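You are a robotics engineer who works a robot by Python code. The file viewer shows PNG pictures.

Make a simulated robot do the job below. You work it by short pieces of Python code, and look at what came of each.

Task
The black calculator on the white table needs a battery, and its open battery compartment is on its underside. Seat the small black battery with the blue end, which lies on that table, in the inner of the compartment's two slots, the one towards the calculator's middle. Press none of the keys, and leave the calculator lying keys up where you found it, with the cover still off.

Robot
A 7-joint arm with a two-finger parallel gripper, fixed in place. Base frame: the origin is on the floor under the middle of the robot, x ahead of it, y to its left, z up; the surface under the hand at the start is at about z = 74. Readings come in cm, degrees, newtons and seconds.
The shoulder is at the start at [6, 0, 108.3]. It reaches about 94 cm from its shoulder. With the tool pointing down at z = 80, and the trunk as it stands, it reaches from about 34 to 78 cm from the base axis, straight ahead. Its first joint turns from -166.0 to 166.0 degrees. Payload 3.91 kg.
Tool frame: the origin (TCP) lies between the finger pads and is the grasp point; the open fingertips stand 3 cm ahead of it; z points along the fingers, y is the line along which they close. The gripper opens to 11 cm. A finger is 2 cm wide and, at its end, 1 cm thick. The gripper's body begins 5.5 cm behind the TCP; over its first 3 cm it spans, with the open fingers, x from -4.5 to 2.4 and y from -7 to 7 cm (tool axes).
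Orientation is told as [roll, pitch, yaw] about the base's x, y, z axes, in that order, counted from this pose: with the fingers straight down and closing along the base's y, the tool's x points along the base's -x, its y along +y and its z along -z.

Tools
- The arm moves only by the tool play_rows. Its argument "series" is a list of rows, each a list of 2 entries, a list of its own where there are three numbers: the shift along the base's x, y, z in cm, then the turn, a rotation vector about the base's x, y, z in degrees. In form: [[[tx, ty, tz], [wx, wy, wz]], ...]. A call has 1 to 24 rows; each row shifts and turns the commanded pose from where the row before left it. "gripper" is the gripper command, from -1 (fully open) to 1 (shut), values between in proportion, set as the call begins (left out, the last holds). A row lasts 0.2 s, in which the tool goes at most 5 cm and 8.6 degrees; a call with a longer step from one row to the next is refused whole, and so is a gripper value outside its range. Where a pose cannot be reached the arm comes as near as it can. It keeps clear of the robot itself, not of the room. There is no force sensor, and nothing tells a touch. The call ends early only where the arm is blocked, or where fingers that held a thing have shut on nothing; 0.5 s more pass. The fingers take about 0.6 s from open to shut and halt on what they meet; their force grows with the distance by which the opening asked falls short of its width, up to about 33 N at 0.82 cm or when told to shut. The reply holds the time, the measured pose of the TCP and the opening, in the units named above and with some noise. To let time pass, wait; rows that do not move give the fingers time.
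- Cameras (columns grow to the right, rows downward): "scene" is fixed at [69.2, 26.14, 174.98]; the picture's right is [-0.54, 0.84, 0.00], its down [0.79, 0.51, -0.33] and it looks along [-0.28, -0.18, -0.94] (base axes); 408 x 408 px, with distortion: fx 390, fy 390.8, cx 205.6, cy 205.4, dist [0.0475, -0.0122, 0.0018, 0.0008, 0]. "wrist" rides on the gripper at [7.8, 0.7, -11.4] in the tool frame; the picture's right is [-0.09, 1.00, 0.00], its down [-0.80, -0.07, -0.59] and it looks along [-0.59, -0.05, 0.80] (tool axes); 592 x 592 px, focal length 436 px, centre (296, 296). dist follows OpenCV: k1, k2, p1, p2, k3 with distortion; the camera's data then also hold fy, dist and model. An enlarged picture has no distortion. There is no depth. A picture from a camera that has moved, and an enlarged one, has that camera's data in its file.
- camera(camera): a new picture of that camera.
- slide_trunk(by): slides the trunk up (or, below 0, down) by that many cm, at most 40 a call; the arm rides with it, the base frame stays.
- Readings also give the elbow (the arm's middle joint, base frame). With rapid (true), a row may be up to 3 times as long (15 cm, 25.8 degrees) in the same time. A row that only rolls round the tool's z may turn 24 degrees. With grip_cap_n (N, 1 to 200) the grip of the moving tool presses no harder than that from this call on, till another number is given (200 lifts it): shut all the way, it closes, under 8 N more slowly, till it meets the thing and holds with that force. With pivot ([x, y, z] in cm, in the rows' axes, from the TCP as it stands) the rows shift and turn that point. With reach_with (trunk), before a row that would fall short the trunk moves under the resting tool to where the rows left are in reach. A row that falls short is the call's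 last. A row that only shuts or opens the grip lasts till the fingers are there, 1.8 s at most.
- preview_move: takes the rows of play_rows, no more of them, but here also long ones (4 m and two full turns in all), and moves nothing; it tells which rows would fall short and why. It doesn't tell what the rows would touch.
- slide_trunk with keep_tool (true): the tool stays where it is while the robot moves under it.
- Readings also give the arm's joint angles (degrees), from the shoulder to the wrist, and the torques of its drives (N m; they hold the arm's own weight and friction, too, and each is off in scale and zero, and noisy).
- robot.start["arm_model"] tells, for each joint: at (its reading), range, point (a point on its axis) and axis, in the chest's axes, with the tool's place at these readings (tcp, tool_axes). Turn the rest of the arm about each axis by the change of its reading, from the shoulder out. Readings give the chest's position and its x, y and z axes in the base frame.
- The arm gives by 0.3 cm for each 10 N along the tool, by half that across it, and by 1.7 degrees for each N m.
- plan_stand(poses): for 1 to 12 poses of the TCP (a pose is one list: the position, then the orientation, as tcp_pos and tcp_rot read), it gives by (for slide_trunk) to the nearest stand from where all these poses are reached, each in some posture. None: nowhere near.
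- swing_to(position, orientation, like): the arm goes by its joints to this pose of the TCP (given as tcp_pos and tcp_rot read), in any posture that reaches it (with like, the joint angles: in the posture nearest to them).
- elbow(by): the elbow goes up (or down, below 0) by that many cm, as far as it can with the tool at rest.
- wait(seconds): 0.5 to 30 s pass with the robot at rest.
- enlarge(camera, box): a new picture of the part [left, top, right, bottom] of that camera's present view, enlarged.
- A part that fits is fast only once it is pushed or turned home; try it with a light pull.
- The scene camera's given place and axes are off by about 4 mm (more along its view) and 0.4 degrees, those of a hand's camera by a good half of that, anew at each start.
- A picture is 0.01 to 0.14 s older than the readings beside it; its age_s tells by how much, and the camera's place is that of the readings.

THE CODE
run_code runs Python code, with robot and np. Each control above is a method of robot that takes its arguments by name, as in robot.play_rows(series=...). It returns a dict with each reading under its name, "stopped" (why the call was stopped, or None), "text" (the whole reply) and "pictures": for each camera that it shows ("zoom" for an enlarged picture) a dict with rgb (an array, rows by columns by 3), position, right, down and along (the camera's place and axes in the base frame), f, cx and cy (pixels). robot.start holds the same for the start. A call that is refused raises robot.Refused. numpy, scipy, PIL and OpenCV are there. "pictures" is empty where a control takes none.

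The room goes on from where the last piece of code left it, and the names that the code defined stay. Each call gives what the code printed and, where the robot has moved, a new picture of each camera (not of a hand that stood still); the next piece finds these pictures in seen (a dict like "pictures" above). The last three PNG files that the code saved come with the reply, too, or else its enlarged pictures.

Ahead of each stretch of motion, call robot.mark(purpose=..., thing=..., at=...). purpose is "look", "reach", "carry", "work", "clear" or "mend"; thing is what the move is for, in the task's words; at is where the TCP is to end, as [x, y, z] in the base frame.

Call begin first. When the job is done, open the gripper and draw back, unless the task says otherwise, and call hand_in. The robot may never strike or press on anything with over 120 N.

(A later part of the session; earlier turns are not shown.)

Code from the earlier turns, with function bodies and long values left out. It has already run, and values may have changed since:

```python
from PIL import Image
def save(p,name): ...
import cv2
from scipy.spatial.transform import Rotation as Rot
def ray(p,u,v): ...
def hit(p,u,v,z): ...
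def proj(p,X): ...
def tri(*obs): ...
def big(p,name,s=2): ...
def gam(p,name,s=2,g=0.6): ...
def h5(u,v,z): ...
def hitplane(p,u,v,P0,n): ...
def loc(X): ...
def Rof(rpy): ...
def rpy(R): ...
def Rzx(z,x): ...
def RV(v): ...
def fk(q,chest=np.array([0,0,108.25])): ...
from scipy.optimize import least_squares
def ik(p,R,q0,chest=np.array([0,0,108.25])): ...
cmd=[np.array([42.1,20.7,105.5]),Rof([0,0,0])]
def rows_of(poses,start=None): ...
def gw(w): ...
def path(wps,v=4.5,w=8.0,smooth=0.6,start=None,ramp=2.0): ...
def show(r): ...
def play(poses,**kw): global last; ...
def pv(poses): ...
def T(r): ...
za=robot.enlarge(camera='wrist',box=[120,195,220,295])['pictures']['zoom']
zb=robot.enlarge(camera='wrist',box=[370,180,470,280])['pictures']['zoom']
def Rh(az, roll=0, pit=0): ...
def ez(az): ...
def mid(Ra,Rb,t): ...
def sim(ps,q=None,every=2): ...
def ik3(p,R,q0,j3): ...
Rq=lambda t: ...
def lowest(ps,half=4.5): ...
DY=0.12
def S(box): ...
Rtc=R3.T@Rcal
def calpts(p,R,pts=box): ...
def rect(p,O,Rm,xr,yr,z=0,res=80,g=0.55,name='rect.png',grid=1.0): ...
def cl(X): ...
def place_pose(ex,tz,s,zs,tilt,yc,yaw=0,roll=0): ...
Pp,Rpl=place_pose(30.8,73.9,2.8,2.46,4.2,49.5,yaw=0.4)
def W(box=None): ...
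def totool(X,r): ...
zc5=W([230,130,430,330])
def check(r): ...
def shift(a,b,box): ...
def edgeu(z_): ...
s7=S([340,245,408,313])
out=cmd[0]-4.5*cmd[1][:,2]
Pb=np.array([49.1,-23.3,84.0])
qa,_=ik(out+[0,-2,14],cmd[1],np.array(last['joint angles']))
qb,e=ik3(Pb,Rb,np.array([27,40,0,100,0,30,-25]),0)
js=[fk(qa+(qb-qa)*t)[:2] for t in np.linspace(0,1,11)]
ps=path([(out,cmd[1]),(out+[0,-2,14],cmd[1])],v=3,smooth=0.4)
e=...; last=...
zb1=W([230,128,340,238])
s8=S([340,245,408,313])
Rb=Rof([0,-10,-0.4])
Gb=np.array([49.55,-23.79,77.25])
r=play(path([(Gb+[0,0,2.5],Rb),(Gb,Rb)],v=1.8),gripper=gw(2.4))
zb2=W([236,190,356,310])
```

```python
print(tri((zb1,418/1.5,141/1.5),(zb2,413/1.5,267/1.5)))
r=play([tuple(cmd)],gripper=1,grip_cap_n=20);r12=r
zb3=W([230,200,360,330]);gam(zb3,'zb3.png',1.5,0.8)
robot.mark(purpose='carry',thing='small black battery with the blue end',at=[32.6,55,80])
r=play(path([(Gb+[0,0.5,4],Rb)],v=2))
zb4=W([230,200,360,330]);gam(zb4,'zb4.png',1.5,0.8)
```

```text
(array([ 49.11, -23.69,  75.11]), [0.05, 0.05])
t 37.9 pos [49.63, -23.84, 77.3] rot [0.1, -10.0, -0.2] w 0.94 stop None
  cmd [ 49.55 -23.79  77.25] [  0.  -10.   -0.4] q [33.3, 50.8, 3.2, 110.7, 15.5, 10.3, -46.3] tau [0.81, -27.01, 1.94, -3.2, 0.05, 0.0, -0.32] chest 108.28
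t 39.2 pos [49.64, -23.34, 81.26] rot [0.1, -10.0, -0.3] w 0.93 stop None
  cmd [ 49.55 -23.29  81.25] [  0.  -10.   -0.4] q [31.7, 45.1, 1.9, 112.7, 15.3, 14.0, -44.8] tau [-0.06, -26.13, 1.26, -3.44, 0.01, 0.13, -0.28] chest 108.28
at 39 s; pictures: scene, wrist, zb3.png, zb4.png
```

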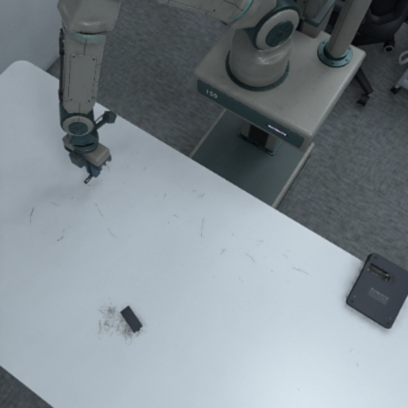

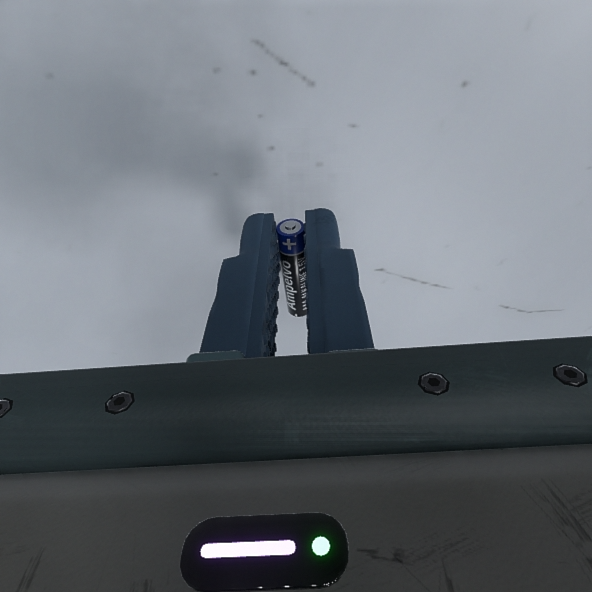

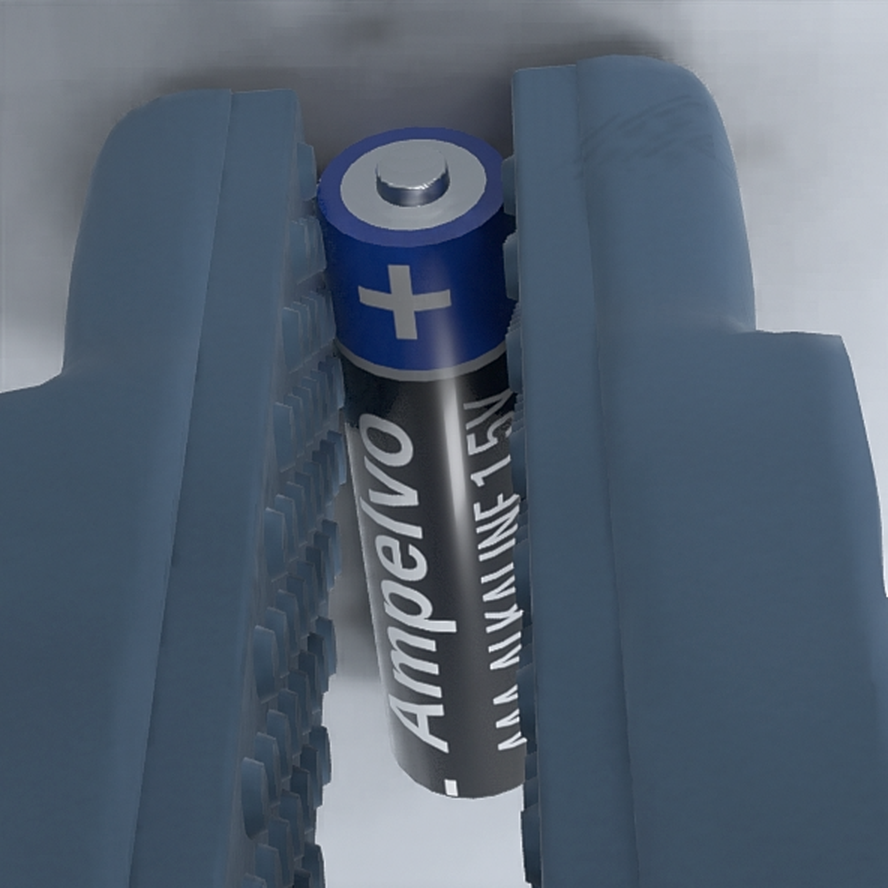

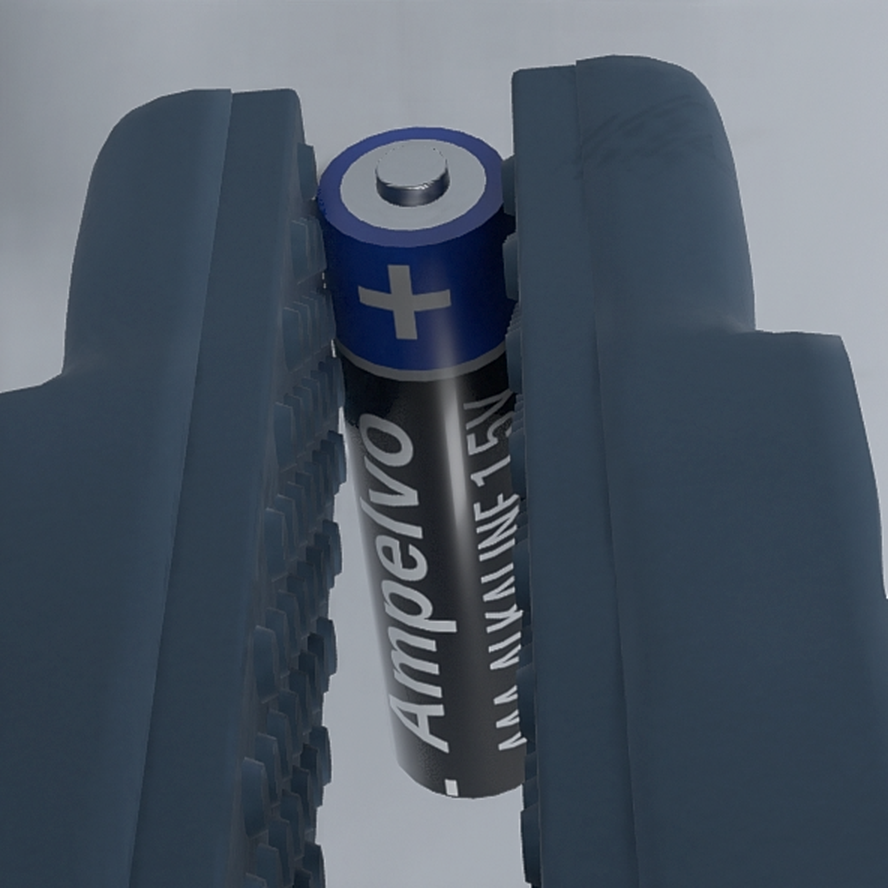

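```python
Bp=totool(hit(zb3,413/1.5,184/1.5,74.5),r12);Bn_top=totool(hit(zb3,470/1.5,797/1.5,75.02),r12);print(Bp,Bn_top)
ax=np.array([np.cos(np.radians(10)),0,-np.sin(np.radians(10))])
Bp[1]=0;Bn=Bp-4.33*ax;print(Bp,Bn)
Rcd=Rpl@Rtc;Ocd=calpts(np.array([27.1,49.18,75.15]),Rpl,[[0,0,0.16]])[0]
print(Ocd,Rcd,[Ocd+Rcd@[4.92,y,0] for y in (-0.9,-5.7)])
def bat_pose(yneg,d,theta,x=4.92):
    # minus-end centre at slot coordinate yneg (distance from the side edge), depth d, plus end raised by theta
    Rl=Rzx([0,0,1],[0,-1,0]);Rl=RV([theta-10,0,0])@Rl
    R=Rcd@Rl;return Ocd+Rcd@[x,-yneg,d]-R@Bn,R
p_,R_=bat_pose(1.9,0.7,17);print(p_,rpy(R_),R_@ax)
Pv=p_+[0.5,-4.5,3.5]
ps=path([([49,-15,86],mid(cmd[1],R_,.1)),([45,15,88],mid(cmd[1],R_,.5)),([36,43,86],mid(cmd[1],R_,.92)),(Pv,R_)],smooth=1.5);pv(ps+[(p_,R_)]);q=sim(ps+[(p_,R_)],every=4)
```

```text
[ 0.53 -0.    2.75] [-3.86 -0.08  3.  ]
[0.53 0.   2.75] [-3.74  0.    3.5 ]
[27.7  49.48 76.52] [[ 1.    0.01 -0.07]
 [ 0.01 -1.   -0.  ]
 [-0.07  0.   -1.  ]] [array([32.6 , 50.42, 76.16]), array([32.57, 55.22, 76.16])]
[32.81 54.7  79.38] [ -4.23   6.98 -90.12] [0.01 0.96 0.29]
21 every row is in reach
0 [ 49.48 -22.33  81.71] [ 30.  44.   1. 114.  16.  14. -43.] 0.0 elb [ 31. -15. 133.] wr [ 46. -22. 102.]
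4 [47.95 -7.34 86.32] [  1.  34. -11. 125.  25.  16. -14.] 0.01 elb [ 30.  -1. 138.] wr [ 46.  -7. 107.]
8 [45.57  9.65 87.54] [-34.  33. -23. 126.  31.  23.  25.] 0.01 elb [ 27.  12. 138.] wr [ 45.  10. 108.]
12 [41.35 26.28 87.18] [-58.  38. -28. 118.  38.  32.  62.] 0.01 elb [ 21.  21. 136.] wr [ 42.  26. 108.]
16 [36.05 42.48 85.25] [-74.  48. -29. 103.  46.  40.  97.] 0.0 elb [ 16.  29. 131.] wr [ 37.  41. 106.]
20 [32.81 54.7  79.38] [-79.  63. -29.  82.  49.  44. 118.] 0.01 elb [ 14.  34. 123.] wr [ 34.  52. 100.]
at 39 s; pictures: scene, wrist
```

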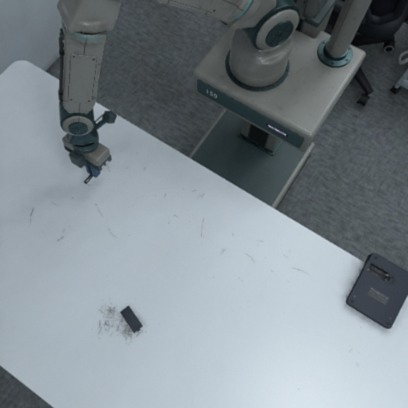

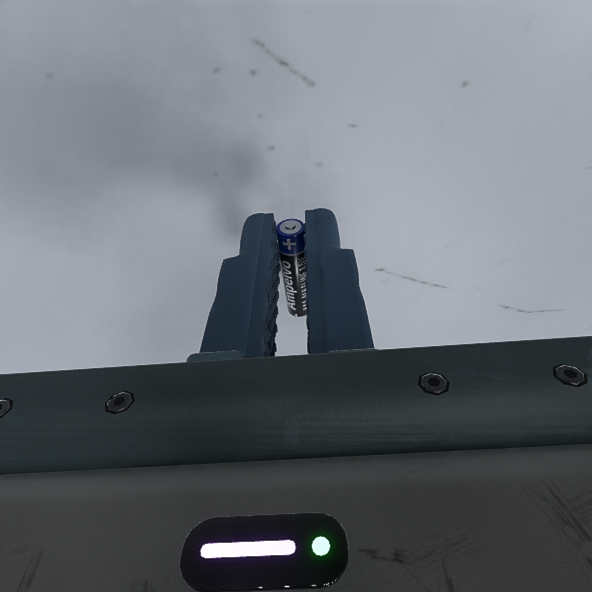

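```python
r=play(ps);r13=r
zs1=W([185,50,355,220]);gam(zs1,'zs1.png',2,0.55)
rect(zs1,Ocd,Rcd,(1,8),(-8,1),0.17,120,0.55)
```

```text
t 43.9 pos [33.16, 50.29, 82.84] rot [-4.4, 7.2, -90.0] w 0.93 stop None
  cmd [33.31 50.2  82.88] [ -4.23   6.98 -90.12] q [-79.9, 56.0, -30.8, 92.4, 51.0, 43.5, 111.7] tau [0.73, -29.97, -4.46, -3.92, 0.18, 0.12, -0.35] chest 108.28
at 44 s; pictures: scene, wrist, zs1.png, rect.png
```

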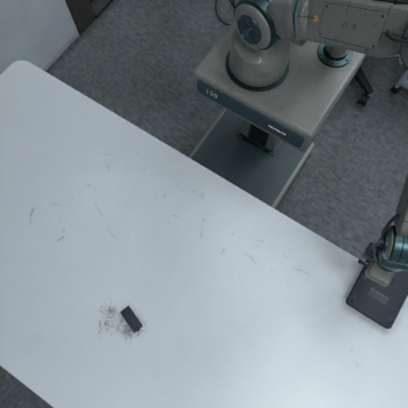

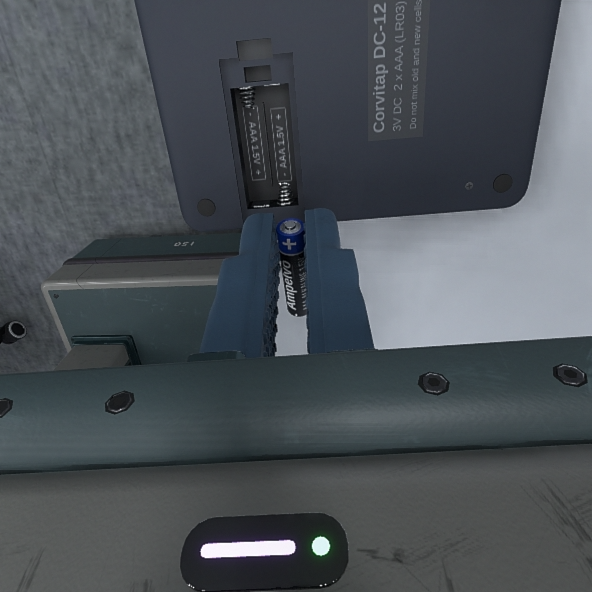

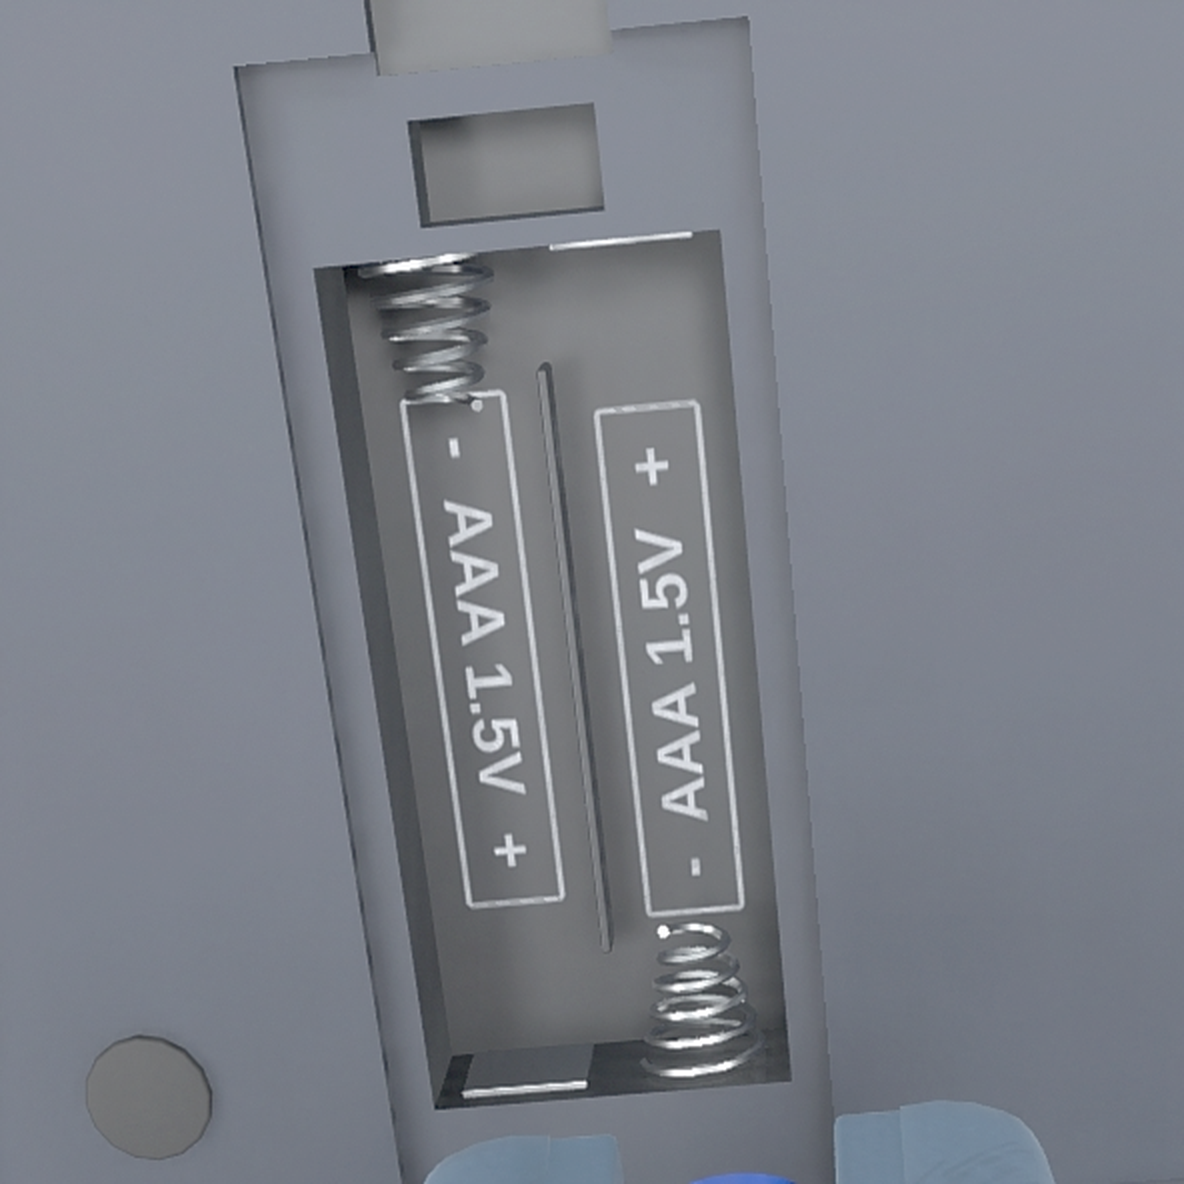

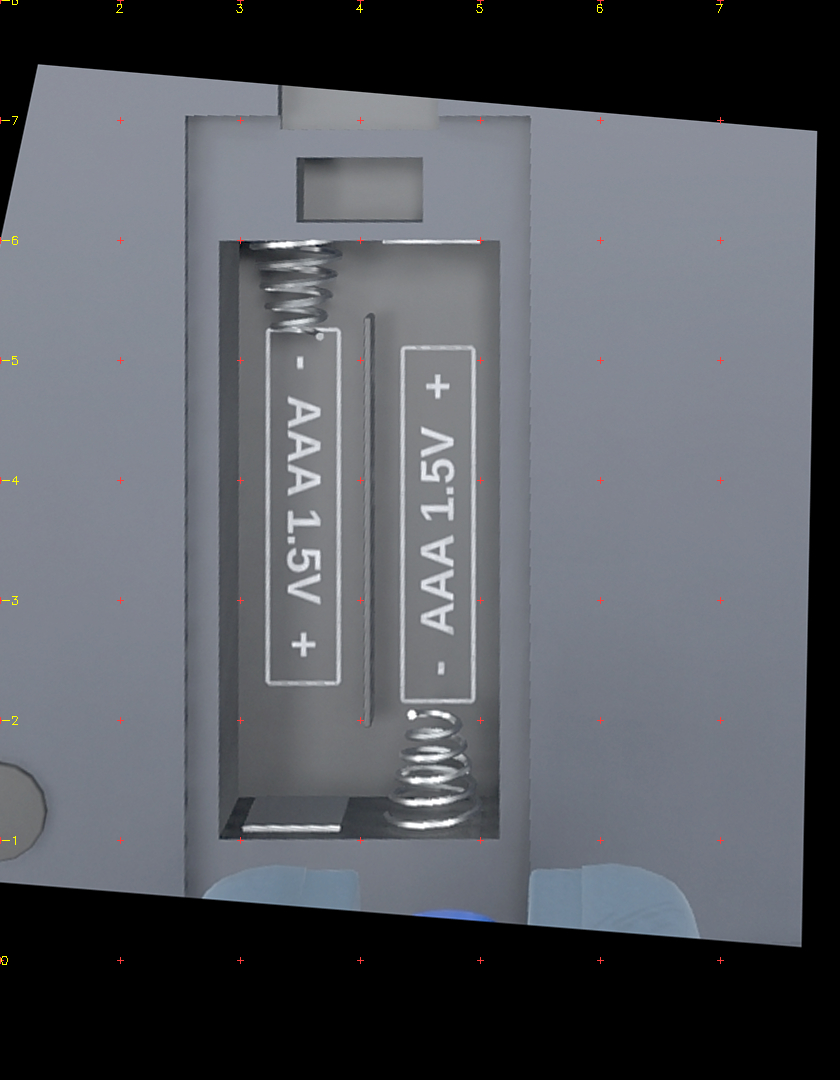

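```python
def full(z,u,v,s): return np.array([(u/s-z['cx'])/z['f'],(v/s-z['cy'])/z['f']])
obs=[(7.0,full(za,614,224,1.5),full(zb,196,207,1.5)),(2.39,full(zb2,130,185,1.5),full(zb2,662,137,1.5)),(0.93,full(zb4,297,91,1.5),full(zb4,512,71,1.5)),(3.13,full(zc5,73,510,2),full(zc5,630,461,2))]
g=np.array([o[0] for o in obs]);dd=np.array([np.linalg.norm(o[1]-o[2]) for o in obs]);k=np.polyfit(g,dd,1);print('depth',1/k[0],'extra',k[1]/k[0],[((o[1]+o[2])/2).round(4).tolist() for o in obs])
ct=np.array([7.85,0.7,-11.44]);rt=np.array([-0.088,0.9961,-0.003]);at=np.array([-0.5928,-0.05,0.8038]);dt=np.cross(at,rt)
d=np.array([1,0,3])-ct;print(d@at,d@rt/(d@at),d@dt/(d@at))
wf=W();zf=W([450,140,550,240]);gam(zf,'zf.png',1,0.55)
def incal(p,u,v,d,O=None,Rm=None):
    O=Ocd if O is None else O;Rm=Rcd if Rm is None else Rm
    return (hitplane(p,u,v,O+Rm[:,2]*d,Rm[:,2])-O)@Rm
print(incal(zs1,149/2,1097/2,-.08),incal(wf,503,183,-.08))
print('far tips',full(za,717,625,1.5),full(zb,176,660,1.5));d=np.array([-1,0,3])-ct;print(d@at,d@rt/(d@at),d@dt/(d@at))
rect(s8,Ocd+[-.25,.5,0],Rcd,(-1,16),(-13,1),0,60)
```

```text
depth 15.34774669460479 extra 0.17852174564433843 [[-0.0124, -0.1934], [-0.0149, -0.1934], [-0.0156, -0.1932], [-0.0152, -0.1929]]
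15.702551999999999 -0.008775006763231865 -0.19461141935400056
[ 1.04 -1.32 -0.08] [14.04 -1.36 -0.08]
far tips [-0.22 -0.07] [ 0.22 -0.1 ]
16.888151999999998 0.0022625329284104026 -0.08614711498333268
at 44 s; pictures: zf.png, rect.png
```

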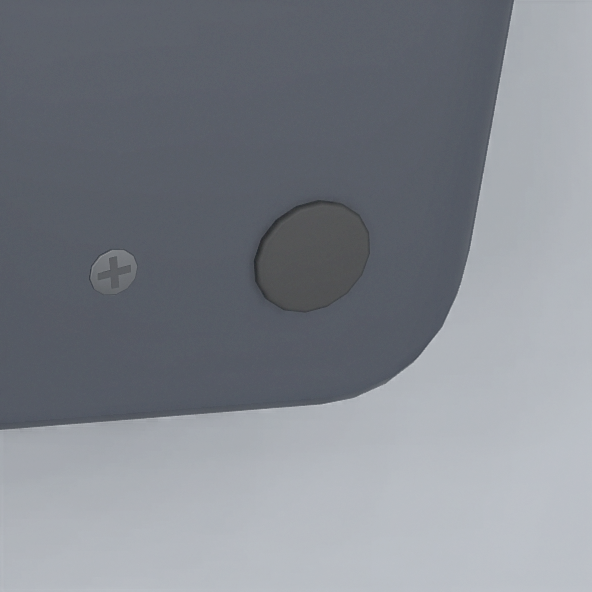

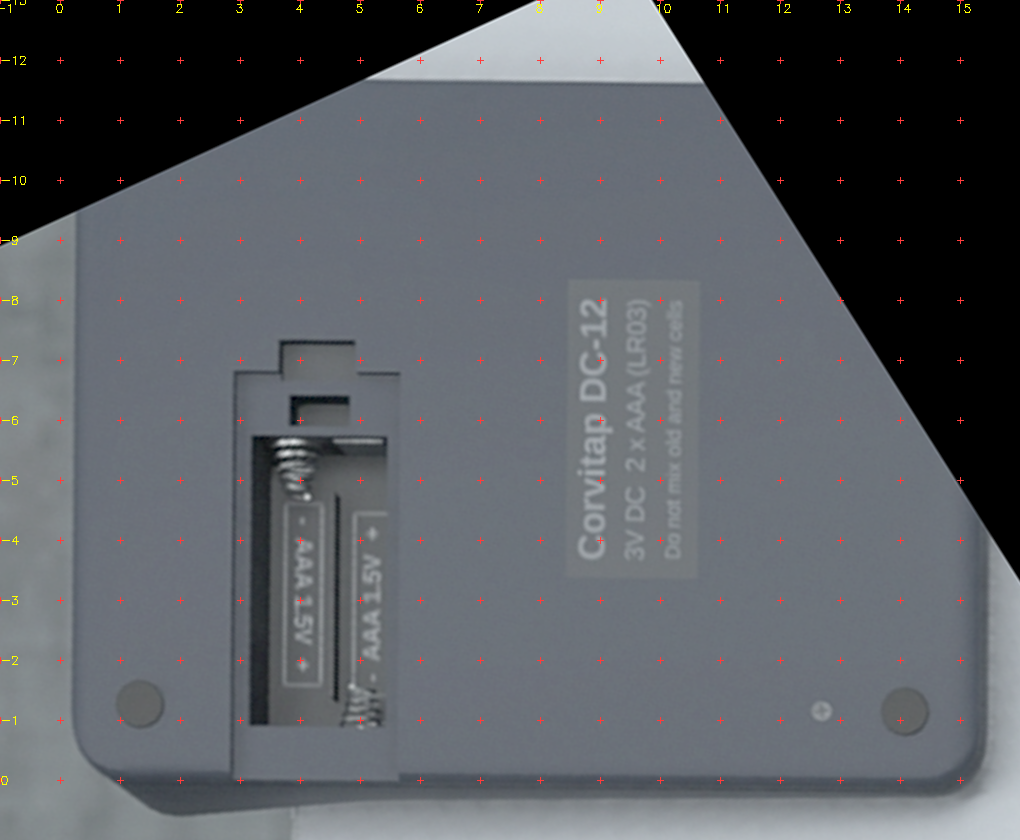

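```python
def fix(p,had=0):
    p=dict(p);p['position']=p['position']+(0.10-had)*p['right']+0.35*p['along']-0.088*p['down'];return p
def W(box=None): return fix(robot.camera(camera='wrist')['pictures']['wrist'] if box is None else robot.enlarge(camera='wrist',box=box)['pictures']['zoom'])
zs1c=fix(zs1,DY)
cn=np.array([incal(zs1c,u/2,v/2,.17) for u,v in [(314,268),(720,230),(791,1081),(436,1109)]]);print(cn)
print('floor',[incal(zs1c,452/2,1053/2,d) for d in (1.2,1.3,1.4)],[incal(zs1c,345/2,290/2,d) for d in (1.2,1.3,1.4)])
print('spring tip',incal(zs1c,663/2,931/2,.75),'other',incal(zs1c,477/2,405/2,.75),'plate',incal(zs1c,620/2,244/2,.3))
zb3c=fix(zb3,DY)
print(totool(hit(zb3c,413/1.5,184/1.5,74.5),r12),totool(hit(zb3c,470/1.5,797/1.5,75.02),r12),np.linalg.norm(hit(zb3c,316/1.5,195/1.5,74.5)-hit(zb3c,413/1.5,186/1.5,74.5))*2)
# slot frame: x across (0 = inner slot's axis), y: 0 at spring wall, negative to the plus wall; z depth
Os=Ocd+Rcd@[cn[1:3,0].mean()-0.57,cn[2:,1].mean(),0];Ls=cn[2:,1].mean()-cn[:2,1].mean();print(Os,Ls)
def bat_pose(u,d,theta,x=0):
    R=Rcd@RV([theta-10,0,0])@Rzx([0,0,1],[0,-1,0]);return Os+Rcd@[x,-u,d]-R@Bn,R
def tipd(p,R): return [((p+R@[x,0.5,3]-Os)@Rcd).round(2).tolist() for x in (-1,1)]
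print(tipd(*bat_pose(1.15,0.7,15)),tipd(*bat_pose(.4,0.75,13)))
```

```text
[[ 2.85 -5.93  0.17]
 [ 5.14 -5.92  0.17]
 [ 5.13 -1.03  0.17]
 [ 2.85 -1.03  0.17]]
floor [array([ 2.85, -1.08,  1.2 ]), array([ 2.84, -1.05,  1.3 ]), array([ 2.82, -1.02,  1.4 ])] [array([ 2.85, -5.74,  1.2 ]), array([ 2.84, -5.73,  1.3 ]), array([ 2.82, -5.72,  1.4 ])]
spring tip [ 4.38 -1.9   0.75] other [ 3.6  -5.09  0.75] plate [ 4.57 -5.89  0.3 ]
[ 0.57 -0.02  2.74] [-3.7  -0.09  2.97] 1.0093642272075365
[32.25 50.55 76.18] 4.892888865867272
[[0.5, -3.83, -0.04], [0.5, -5.83, -0.21]] [[0.5, -3.11, 0.1], [0.5, -5.11, 0.0]]
at 44 s; pictures: none, as the robot has not moved
```

```python
Bp=np.array([0.56,0,2.74]);Bn=Bp-4.33*ax
robot.mark(purpose='carry',thing='small black battery with the blue end',at=bat_pose(1.15,.65,16)[0].tolist())
r=play(path([bat_pose(1.15,-0.6,16)],v=1.5));r14=r
def look(name='zs'):
    z=W([205,150,385,330]);gam(z,name+'.png',2,0.55);rect(z,Os,Rcd,(-3.5,2.5),(-7.5,1),0.17,120,0.55)
    p,R=T(last);print('neg',(p+R@Bn-Os)@Rcd,'pos',(p+R@Bp-Os)@Rcd,'tips',tipd(p,R));return z
zs2=look()
```

```text
t 45.4 pos [32.47, 55.01, 80.63] rot [-4.1, 5.9, -89.9] w 0.93 stop None
  cmd [32.54 55.02 80.63] [ -4.22   5.98 -90.04] q [-81.3, 62.9, -31.4, 81.3, 49.2, 47.1, 119.6] tau [0.65, -32.61, -5.19, -4.27, 0.21, 0.11, -0.33] chest 108.28
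neg [-0.06 -1.14 -0.6 ] pos [-0.07 -5.3  -1.78] tips [[0.43, -3.78, -1.37], [0.43, -5.77, -1.57]]
at 45 s; pictures: scene, wrist, zs.png, rect.png
```

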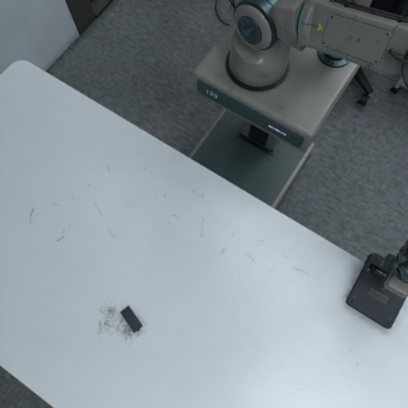

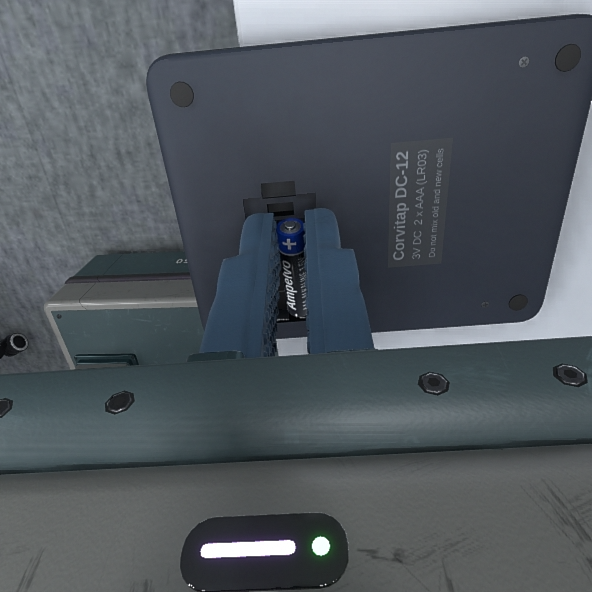

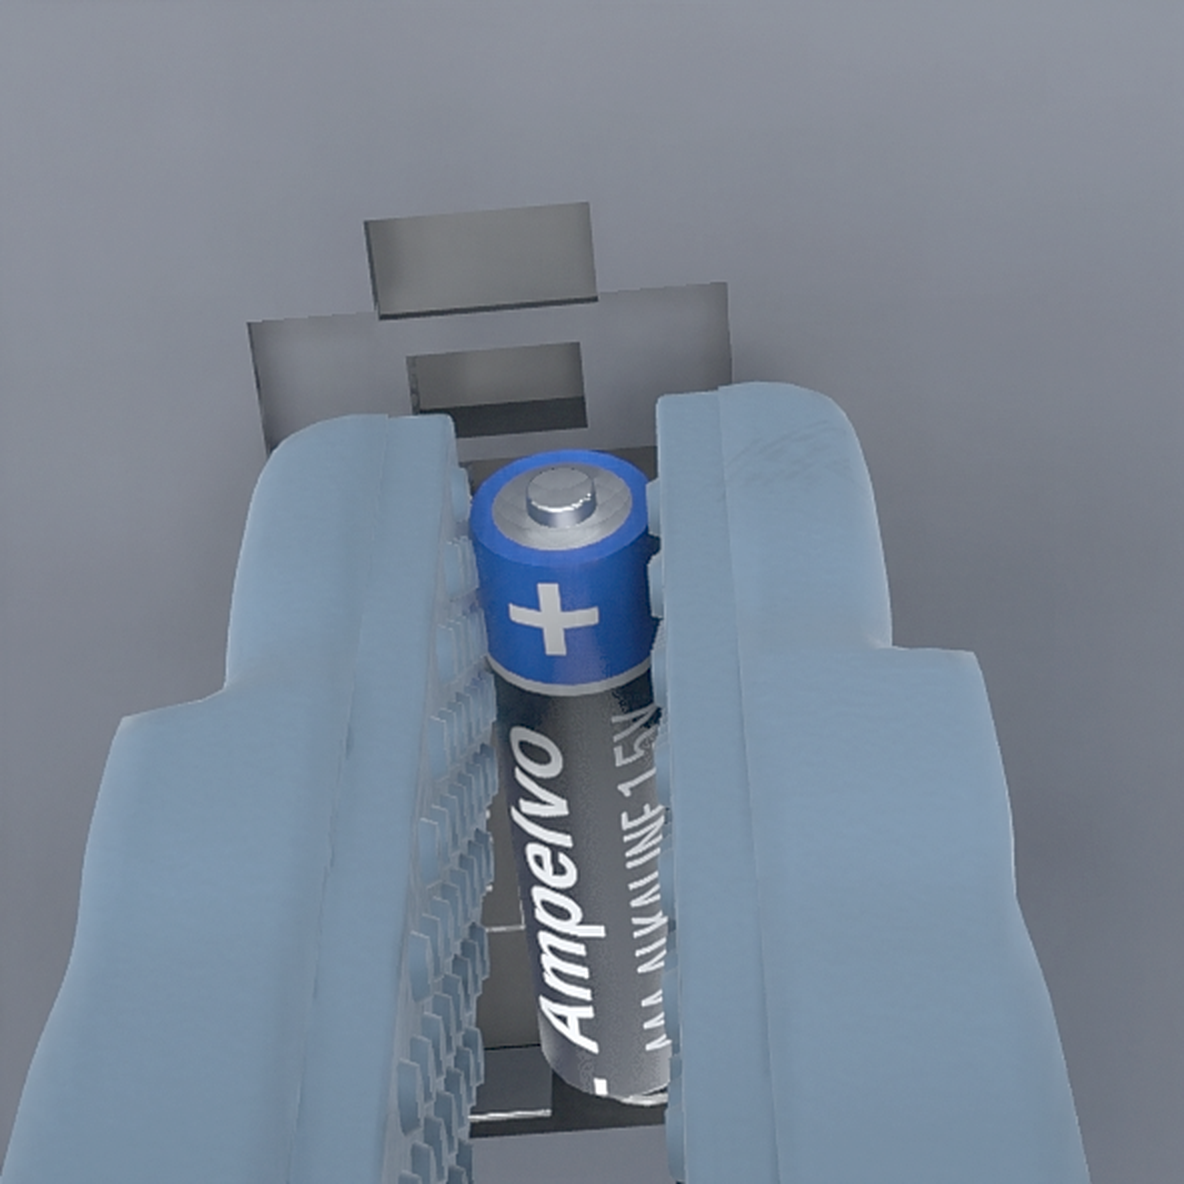

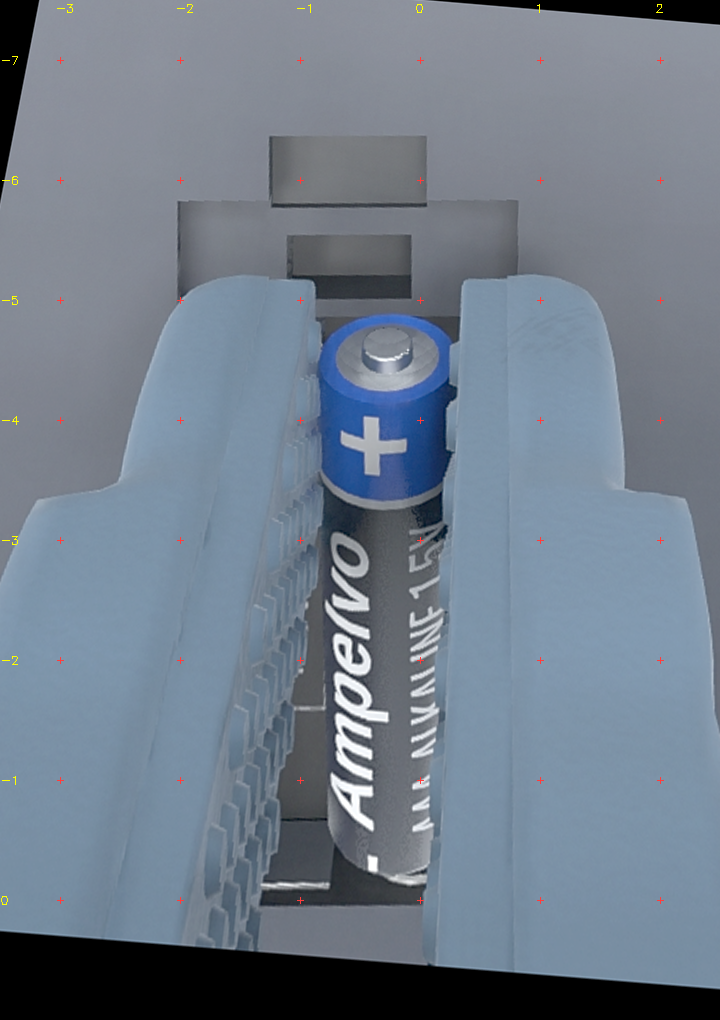

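```python
wref=W();RES=50
def patch(p,O,Rm,c,h,z=0):
    xs=np.arange(-h,h+1)/RES;X,Y=np.meshgrid(xs+c[0],xs+c[1]);P=O+np.stack([X,Y,np.full_like(X,z)],-1).reshape(-1,3)@Rm.T
    uv=(proj(p,P)-.5).reshape(*X.shape,2).astype(np.float32)
    if uv.min()<0 or uv.max()>591: return None
    g=np.asarray(p['rgb']).astype(np.float32)
    return cv2.GaussianBlur(cv2.remap(g,uv[...,0],uv[...,1],cv2.INTER_CUBIC),(0,0),1.2)
feats=[incal(wref,u,v,z,Os,Rcd) for u,v,z in [(182,94,-.07),(568,57,-.07),(518,302,-.07),(524,62,0),(400,160,0),(400,195,0),(400,245,0),(425,160,0),(420,250,0),(264,186,0),(293,184,0)]]
refs=[patch(wref,Os,Rcd,f,24,f[2]) for f in feats]
ctc=ct+0.10*rt+0.35*at-0.088*dt;Rct=np.c_[rt,dt,at];u_,_,v_=np.linalg.svd(Rct);Rct=u_@v_
def track(w=None,O=None,Rm=None,verbose=True):
    w=w or W();O=Os if O is None else O;Rm=Rcd if Rm is None else Rm
    for it in range(2):
        A=[];B=[]
        for f,t in zip(feats,refs):
            s=patch(w,O,Rm,f,24+(22 if it==0 else 6),f[2])
            if s is None or t is None: continue
            m=cv2.matchTemplate(s,t,cv2.TM_CCOEFF_NORMED);_,mx,_,(x,y)=cv2.minMaxLoc(m)
            if mx<0.8 or min(x,y)==0 or max(x,y)==m.shape[0]-1: continue
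            sx=x+.5*(m[y,x-1]-m[y,x+1])/(m[y,x-1]-2*m[y,x]+m[y,x+1]);sy=y+.5*(m[y-1,x]-m[y+1,x])/(m[y-1,x]-2*m[y,x]+m[y+1,x]);h=m.shape[0]//2
            A.append(f);B.append(proj(w,O+Rm@(f+[(sx-h)/RES,(sy-h)/RES,0])))
        A=np.array(A);B=np.array(B)
        def fun(x): return np.r_[(proj(w,O+x[:3]+A@(RV(x[3:])@Rm).T)-B).ravel(),x*0.01]
        s=least_squares(fun,np.zeros(6));O=O+s.x[:3];Rm=RV(s.x[3:])@Rm
    Rw=np.c_[w['right'],w['down'],w['along']];R=Rw@Rct.T;p=w['position']-R@ctc
    pl=(p-O)@Rm;Rl=Rm.T@R
    if verbose:
        print('n',len(A),'rms %.2f'%np.sqrt((s.fun**2).mean()),'calc shift',(O-Os)@Rcd,'rot',Rot.from_matrix(Rcd.T@Rm).as_rotvec(degrees=True))
        print(' rel neg',pl+Rl@Bn,'pos',pl+Rl@Bp,'tips',pl+Rl@[-1,0,3],pl+Rl@[1,0,3])
    return O,Rm,pl,Rl
track(wref)
sref=S([340,262,408,330])
def scshift():
    s=S([340,262,408,330]);out=[]
    g=lambda p:cv2.GaussianBlur(np.asarray(p['rgb']).astype(np.float32),(0,0),1.2)
    for f in (feats[2],feats[1]):
        X=Os+Rcd@f+[0,.45,0];u,v=proj(sref,X).astype(int)
        t=g(sref)[v-16:v+17,u-16:u+17];m=cv2.matchTemplate(g(s),t,cv2.TM_CCOEFF_NORMED);m0=np.full_like(m,-1);sl=(slice(max(0,v-16-40),v-16+40),slice(max(0,u-16-40),u-16+40));m0[sl]=m[sl];_,mx,_,(x,y)=cv2.minMaxLoc(m0)
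        sx=x+.5*(m[y,x-1]-m[y,x+1])/(m[y,x-1]-2*m[y,x]+m[y,x+1]);sy=y+.5*(m[y-1,x]-m[y+1,x])/(m[y-1,x]-2*m[y,x]+m[y+1,x])
        out.append(((hit(s,sx+16,sy+16,X[2])-hit(s,u,v,X[2]))[:2].round(3).tolist(),round(mx,2)))
    print('scene shift',out);return s
r=play(path([bat_pose(1.15,0.6,16)],v=0.4));r15=r
zs3=look();track();s=scshift();gam(s,'s.png',2,.6)
```

```text
n 10 rms 0.03 calc shift [-0. -0.  0.] rot [0.01 0.04 0.  ]
 rel neg [-0.16 -1.14 -0.58] pos [-0.17 -5.31 -1.78] tips [-0.16 -3.78 -1.36] [-0.17 -5.77 -1.57]
t 46.9 pos [32.43, 55.07, 79.5] rot [-4.1, 6.0, -90.0] w 0.93 stop None
  cmd [32.46 55.02 79.44] [ -4.22   5.98 -90.04] q [-80.9, 64.0, -30.7, 81.1, 49.7, 46.1, 119.1] tau [-0.25, -31.8, -4.66, -4.11, 0.13, 0.18, -0.3] chest 108.28
neg [-0.02 -1.21  0.54] pos [-0.03 -5.37 -0.66] tips [[0.48, -3.84, -0.23], [0.47, -5.83, -0.44]]
n 10 rms 0.06 calc shift [-0.08  0.04  0.01] rot [-0.07 -0.06 -0.08]
 rel neg [-0.09 -1.11  0.6 ] pos [-0.1  -5.27 -0.6 ] tips [-0.1  -3.74 -0.18] [-0.1  -5.73 -0.39]
scene shift [([-0.0, 0.002], 1.0), ([0.003, -0.003], 1.0)]
at 47 s; pictures: scene, wrist, zs.png, rect.png, s.png
```

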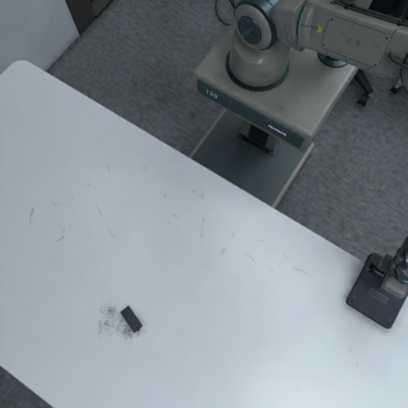

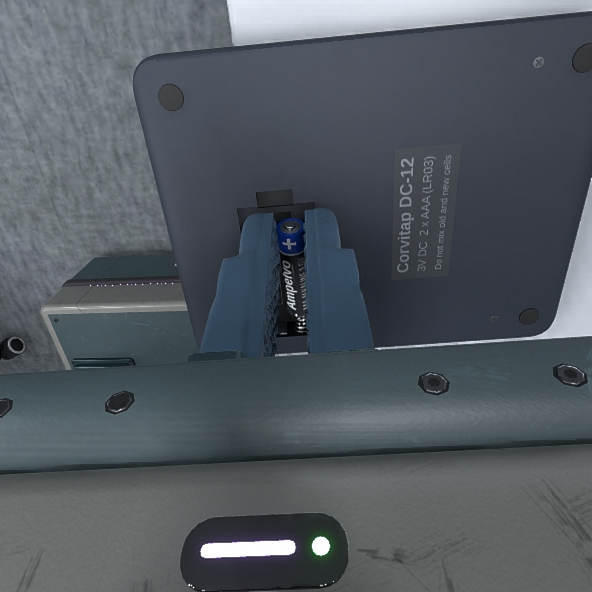

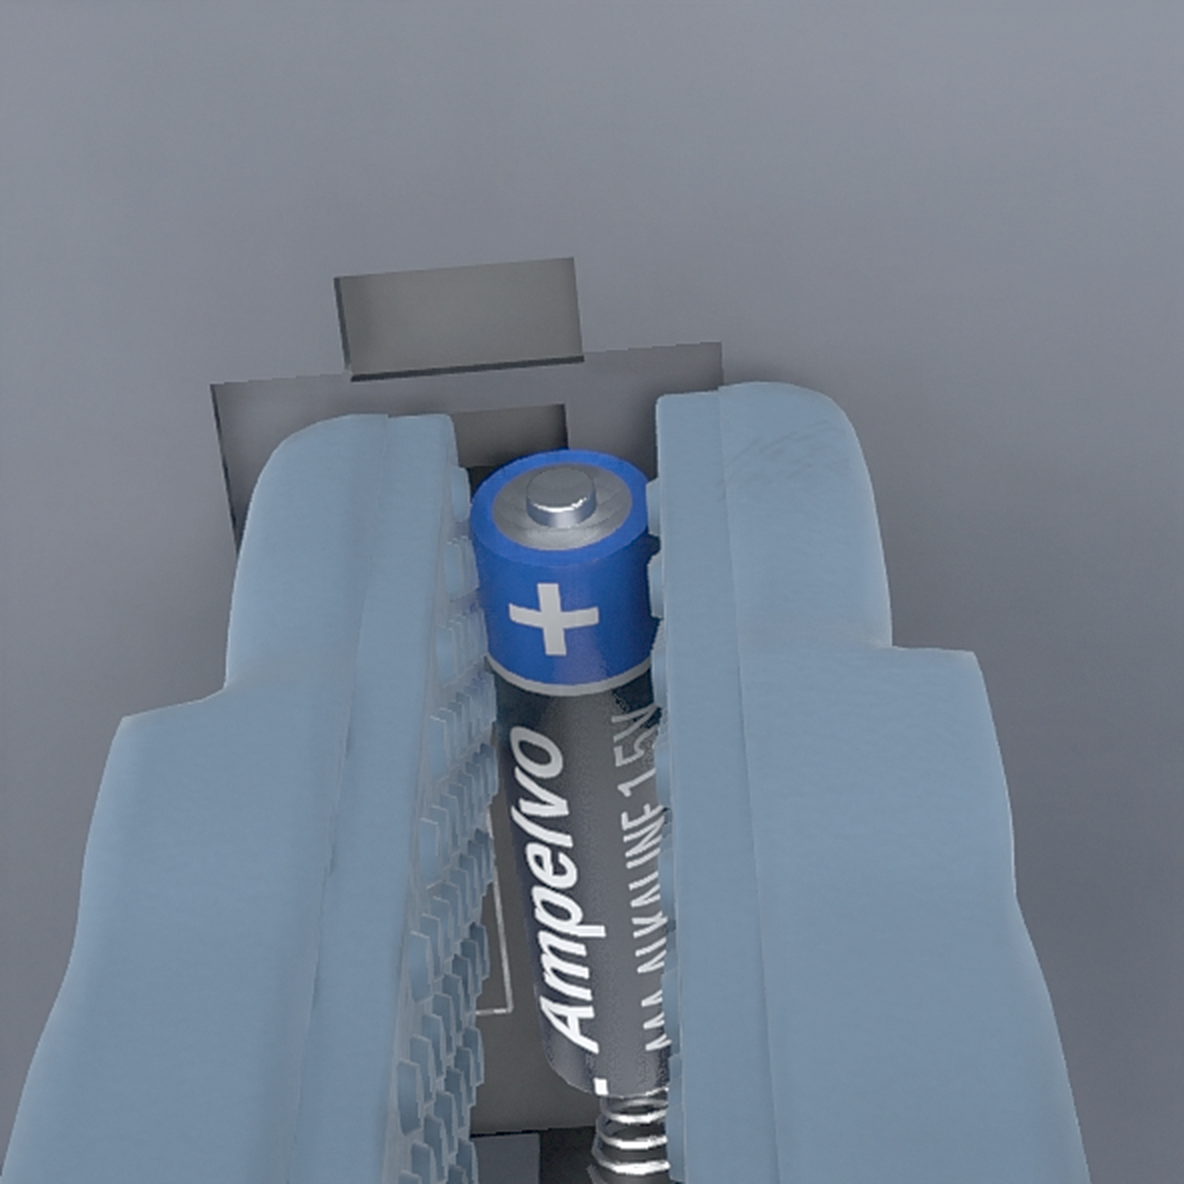

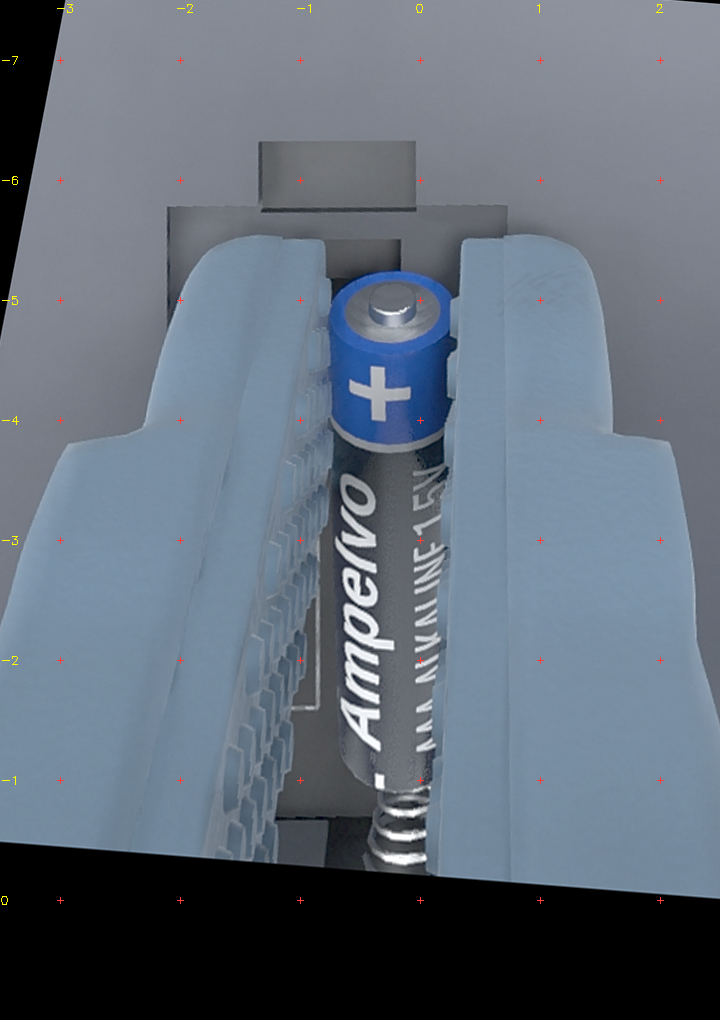

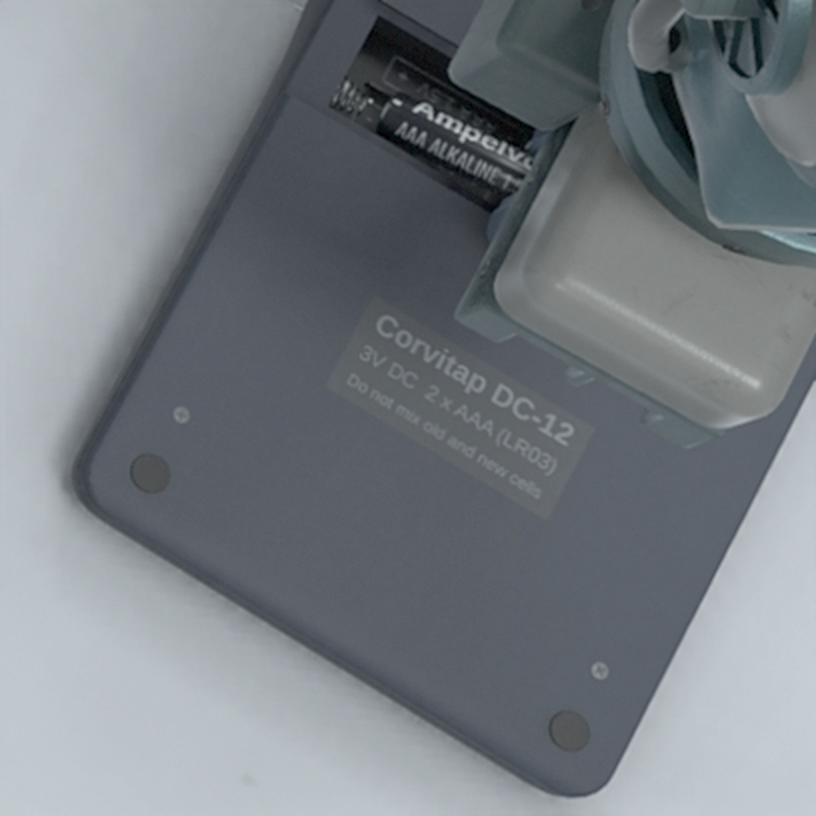

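```python
robot.mark(purpose='work',thing='small black battery with the blue end',at=bat_pose(.4,.65,13)[0].tolist())
def look(name='zs'):
    z=W([205,175,385,355]);gam(z,name+'.png',1.5,0.55);t=track();s=scshift();gam(s,'s.png',2,.6);return z
r=play(path([bat_pose(0.72,0.62,15.5,0.03)],v=0.15))
zs4=look()
```

```text
t 48.2 pos [32.34, 54.81, 79.31] rot [-4.2, 5.4, -90.0] w 0.93 stop None
  cmd [32.49 54.62 79.39] [ -4.22   5.49 -90.  ] q [-81.0, 64.0, -30.8, 81.4, 49.4, 46.4, 119.3] tau [0.62, -31.88, -5.62, -4.3, 0.11, 0.29, -0.34] chest 108.28
n 10 rms 0.07 calc shift [ 0.03 -0.   -0.08] rot [-0.21  0.26 -0.06]
 rel neg [-0.08 -0.82  0.62] pos [-0.06 -4.99 -0.55] tips [-0.07 -3.46 -0.14] [-0.07 -5.45 -0.34]
scene shift [([-0.078, -0.103], 0.99), ([-0.091, -0.105], 0.99)]
at 48 s; pictures: scene, wrist, zs.png, s.png
```

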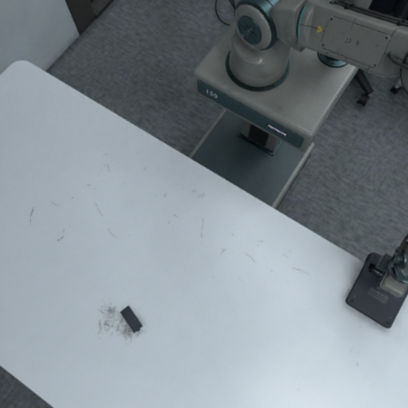

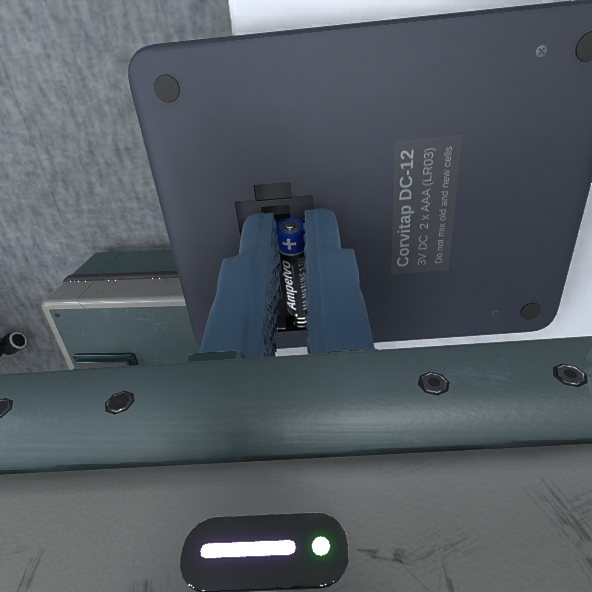

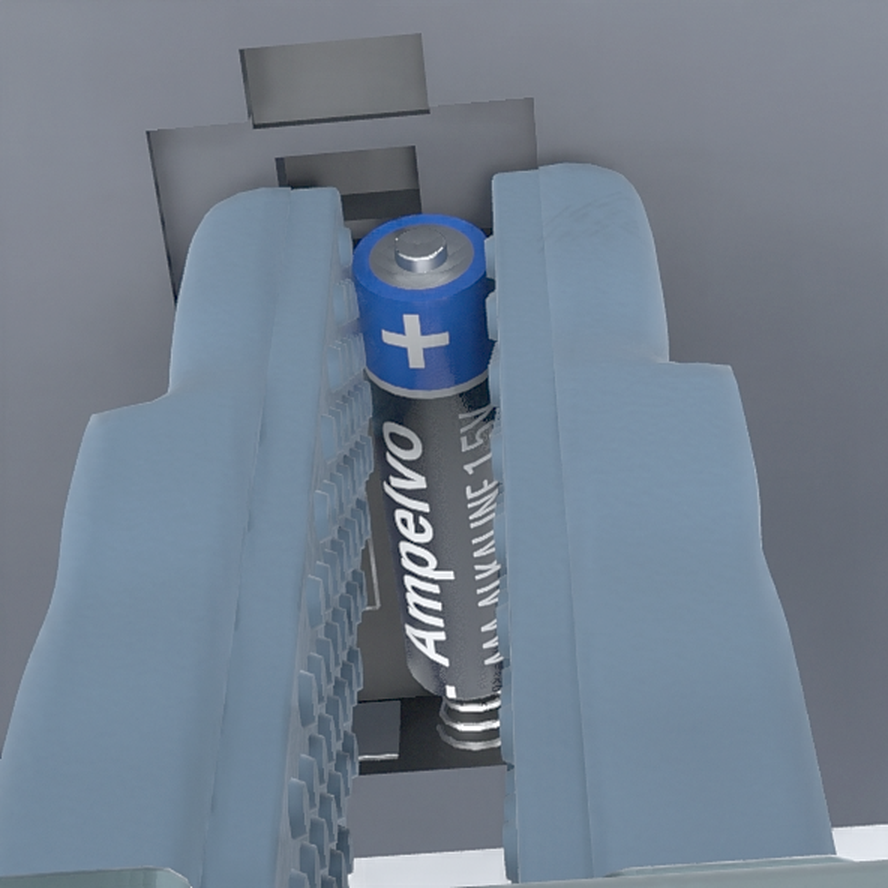

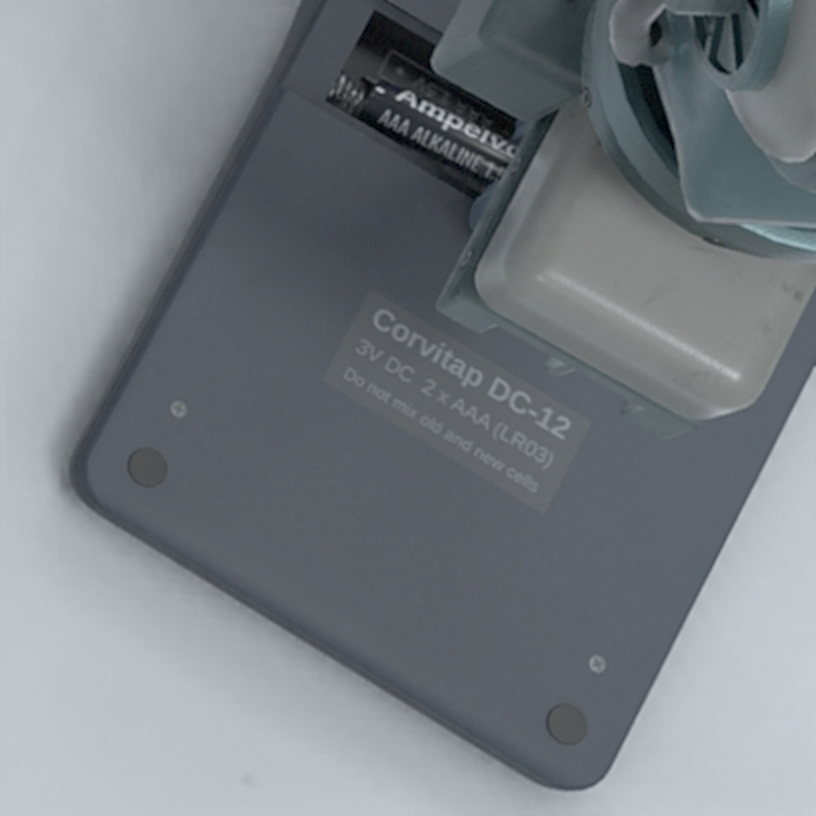

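```python
r16=r;O,Rm,pl,Rl=track()
zq=W([255,270,354,369])
rect(zq,O,Rm,(-1.5,1),(-1.5,0.7),0.45,200,0.55,name='a.png',grid=.5)
rect(zs3,Os+Rcd@[-.08,.04,.01],Rcd,(-1.5,1),(-1.5,0.7),0.45,200,0.55,name='b.png',grid=.5)
rect(zs1c,Os,Rcd,(-1.5,1),(-1.5,0.7),0.45,200,0.55,name='c.png',grid=.5)
import os
im=np.hstack([np.array(Image.open(n)) for n in ('c.png','b.png','a.png')])
for n in ('a.png','b.png','c.png'): os.remove(n)
Image.fromarray(im).save('cmp.png');gam(zq,'zq.png',1.5,.55)
```

```text
n 10 rms 0.07 calc shift [ 0.03 -0.   -0.08] rot [-0.21  0.26 -0.06]
 rel neg [-0.08 -0.82  0.62] pos [-0.06 -4.99 -0.55] tips [-0.07 -3.46 -0.14] [-0.07 -5.45 -0.34]
at 48 s; pictures: cmp.png, zq.png
```

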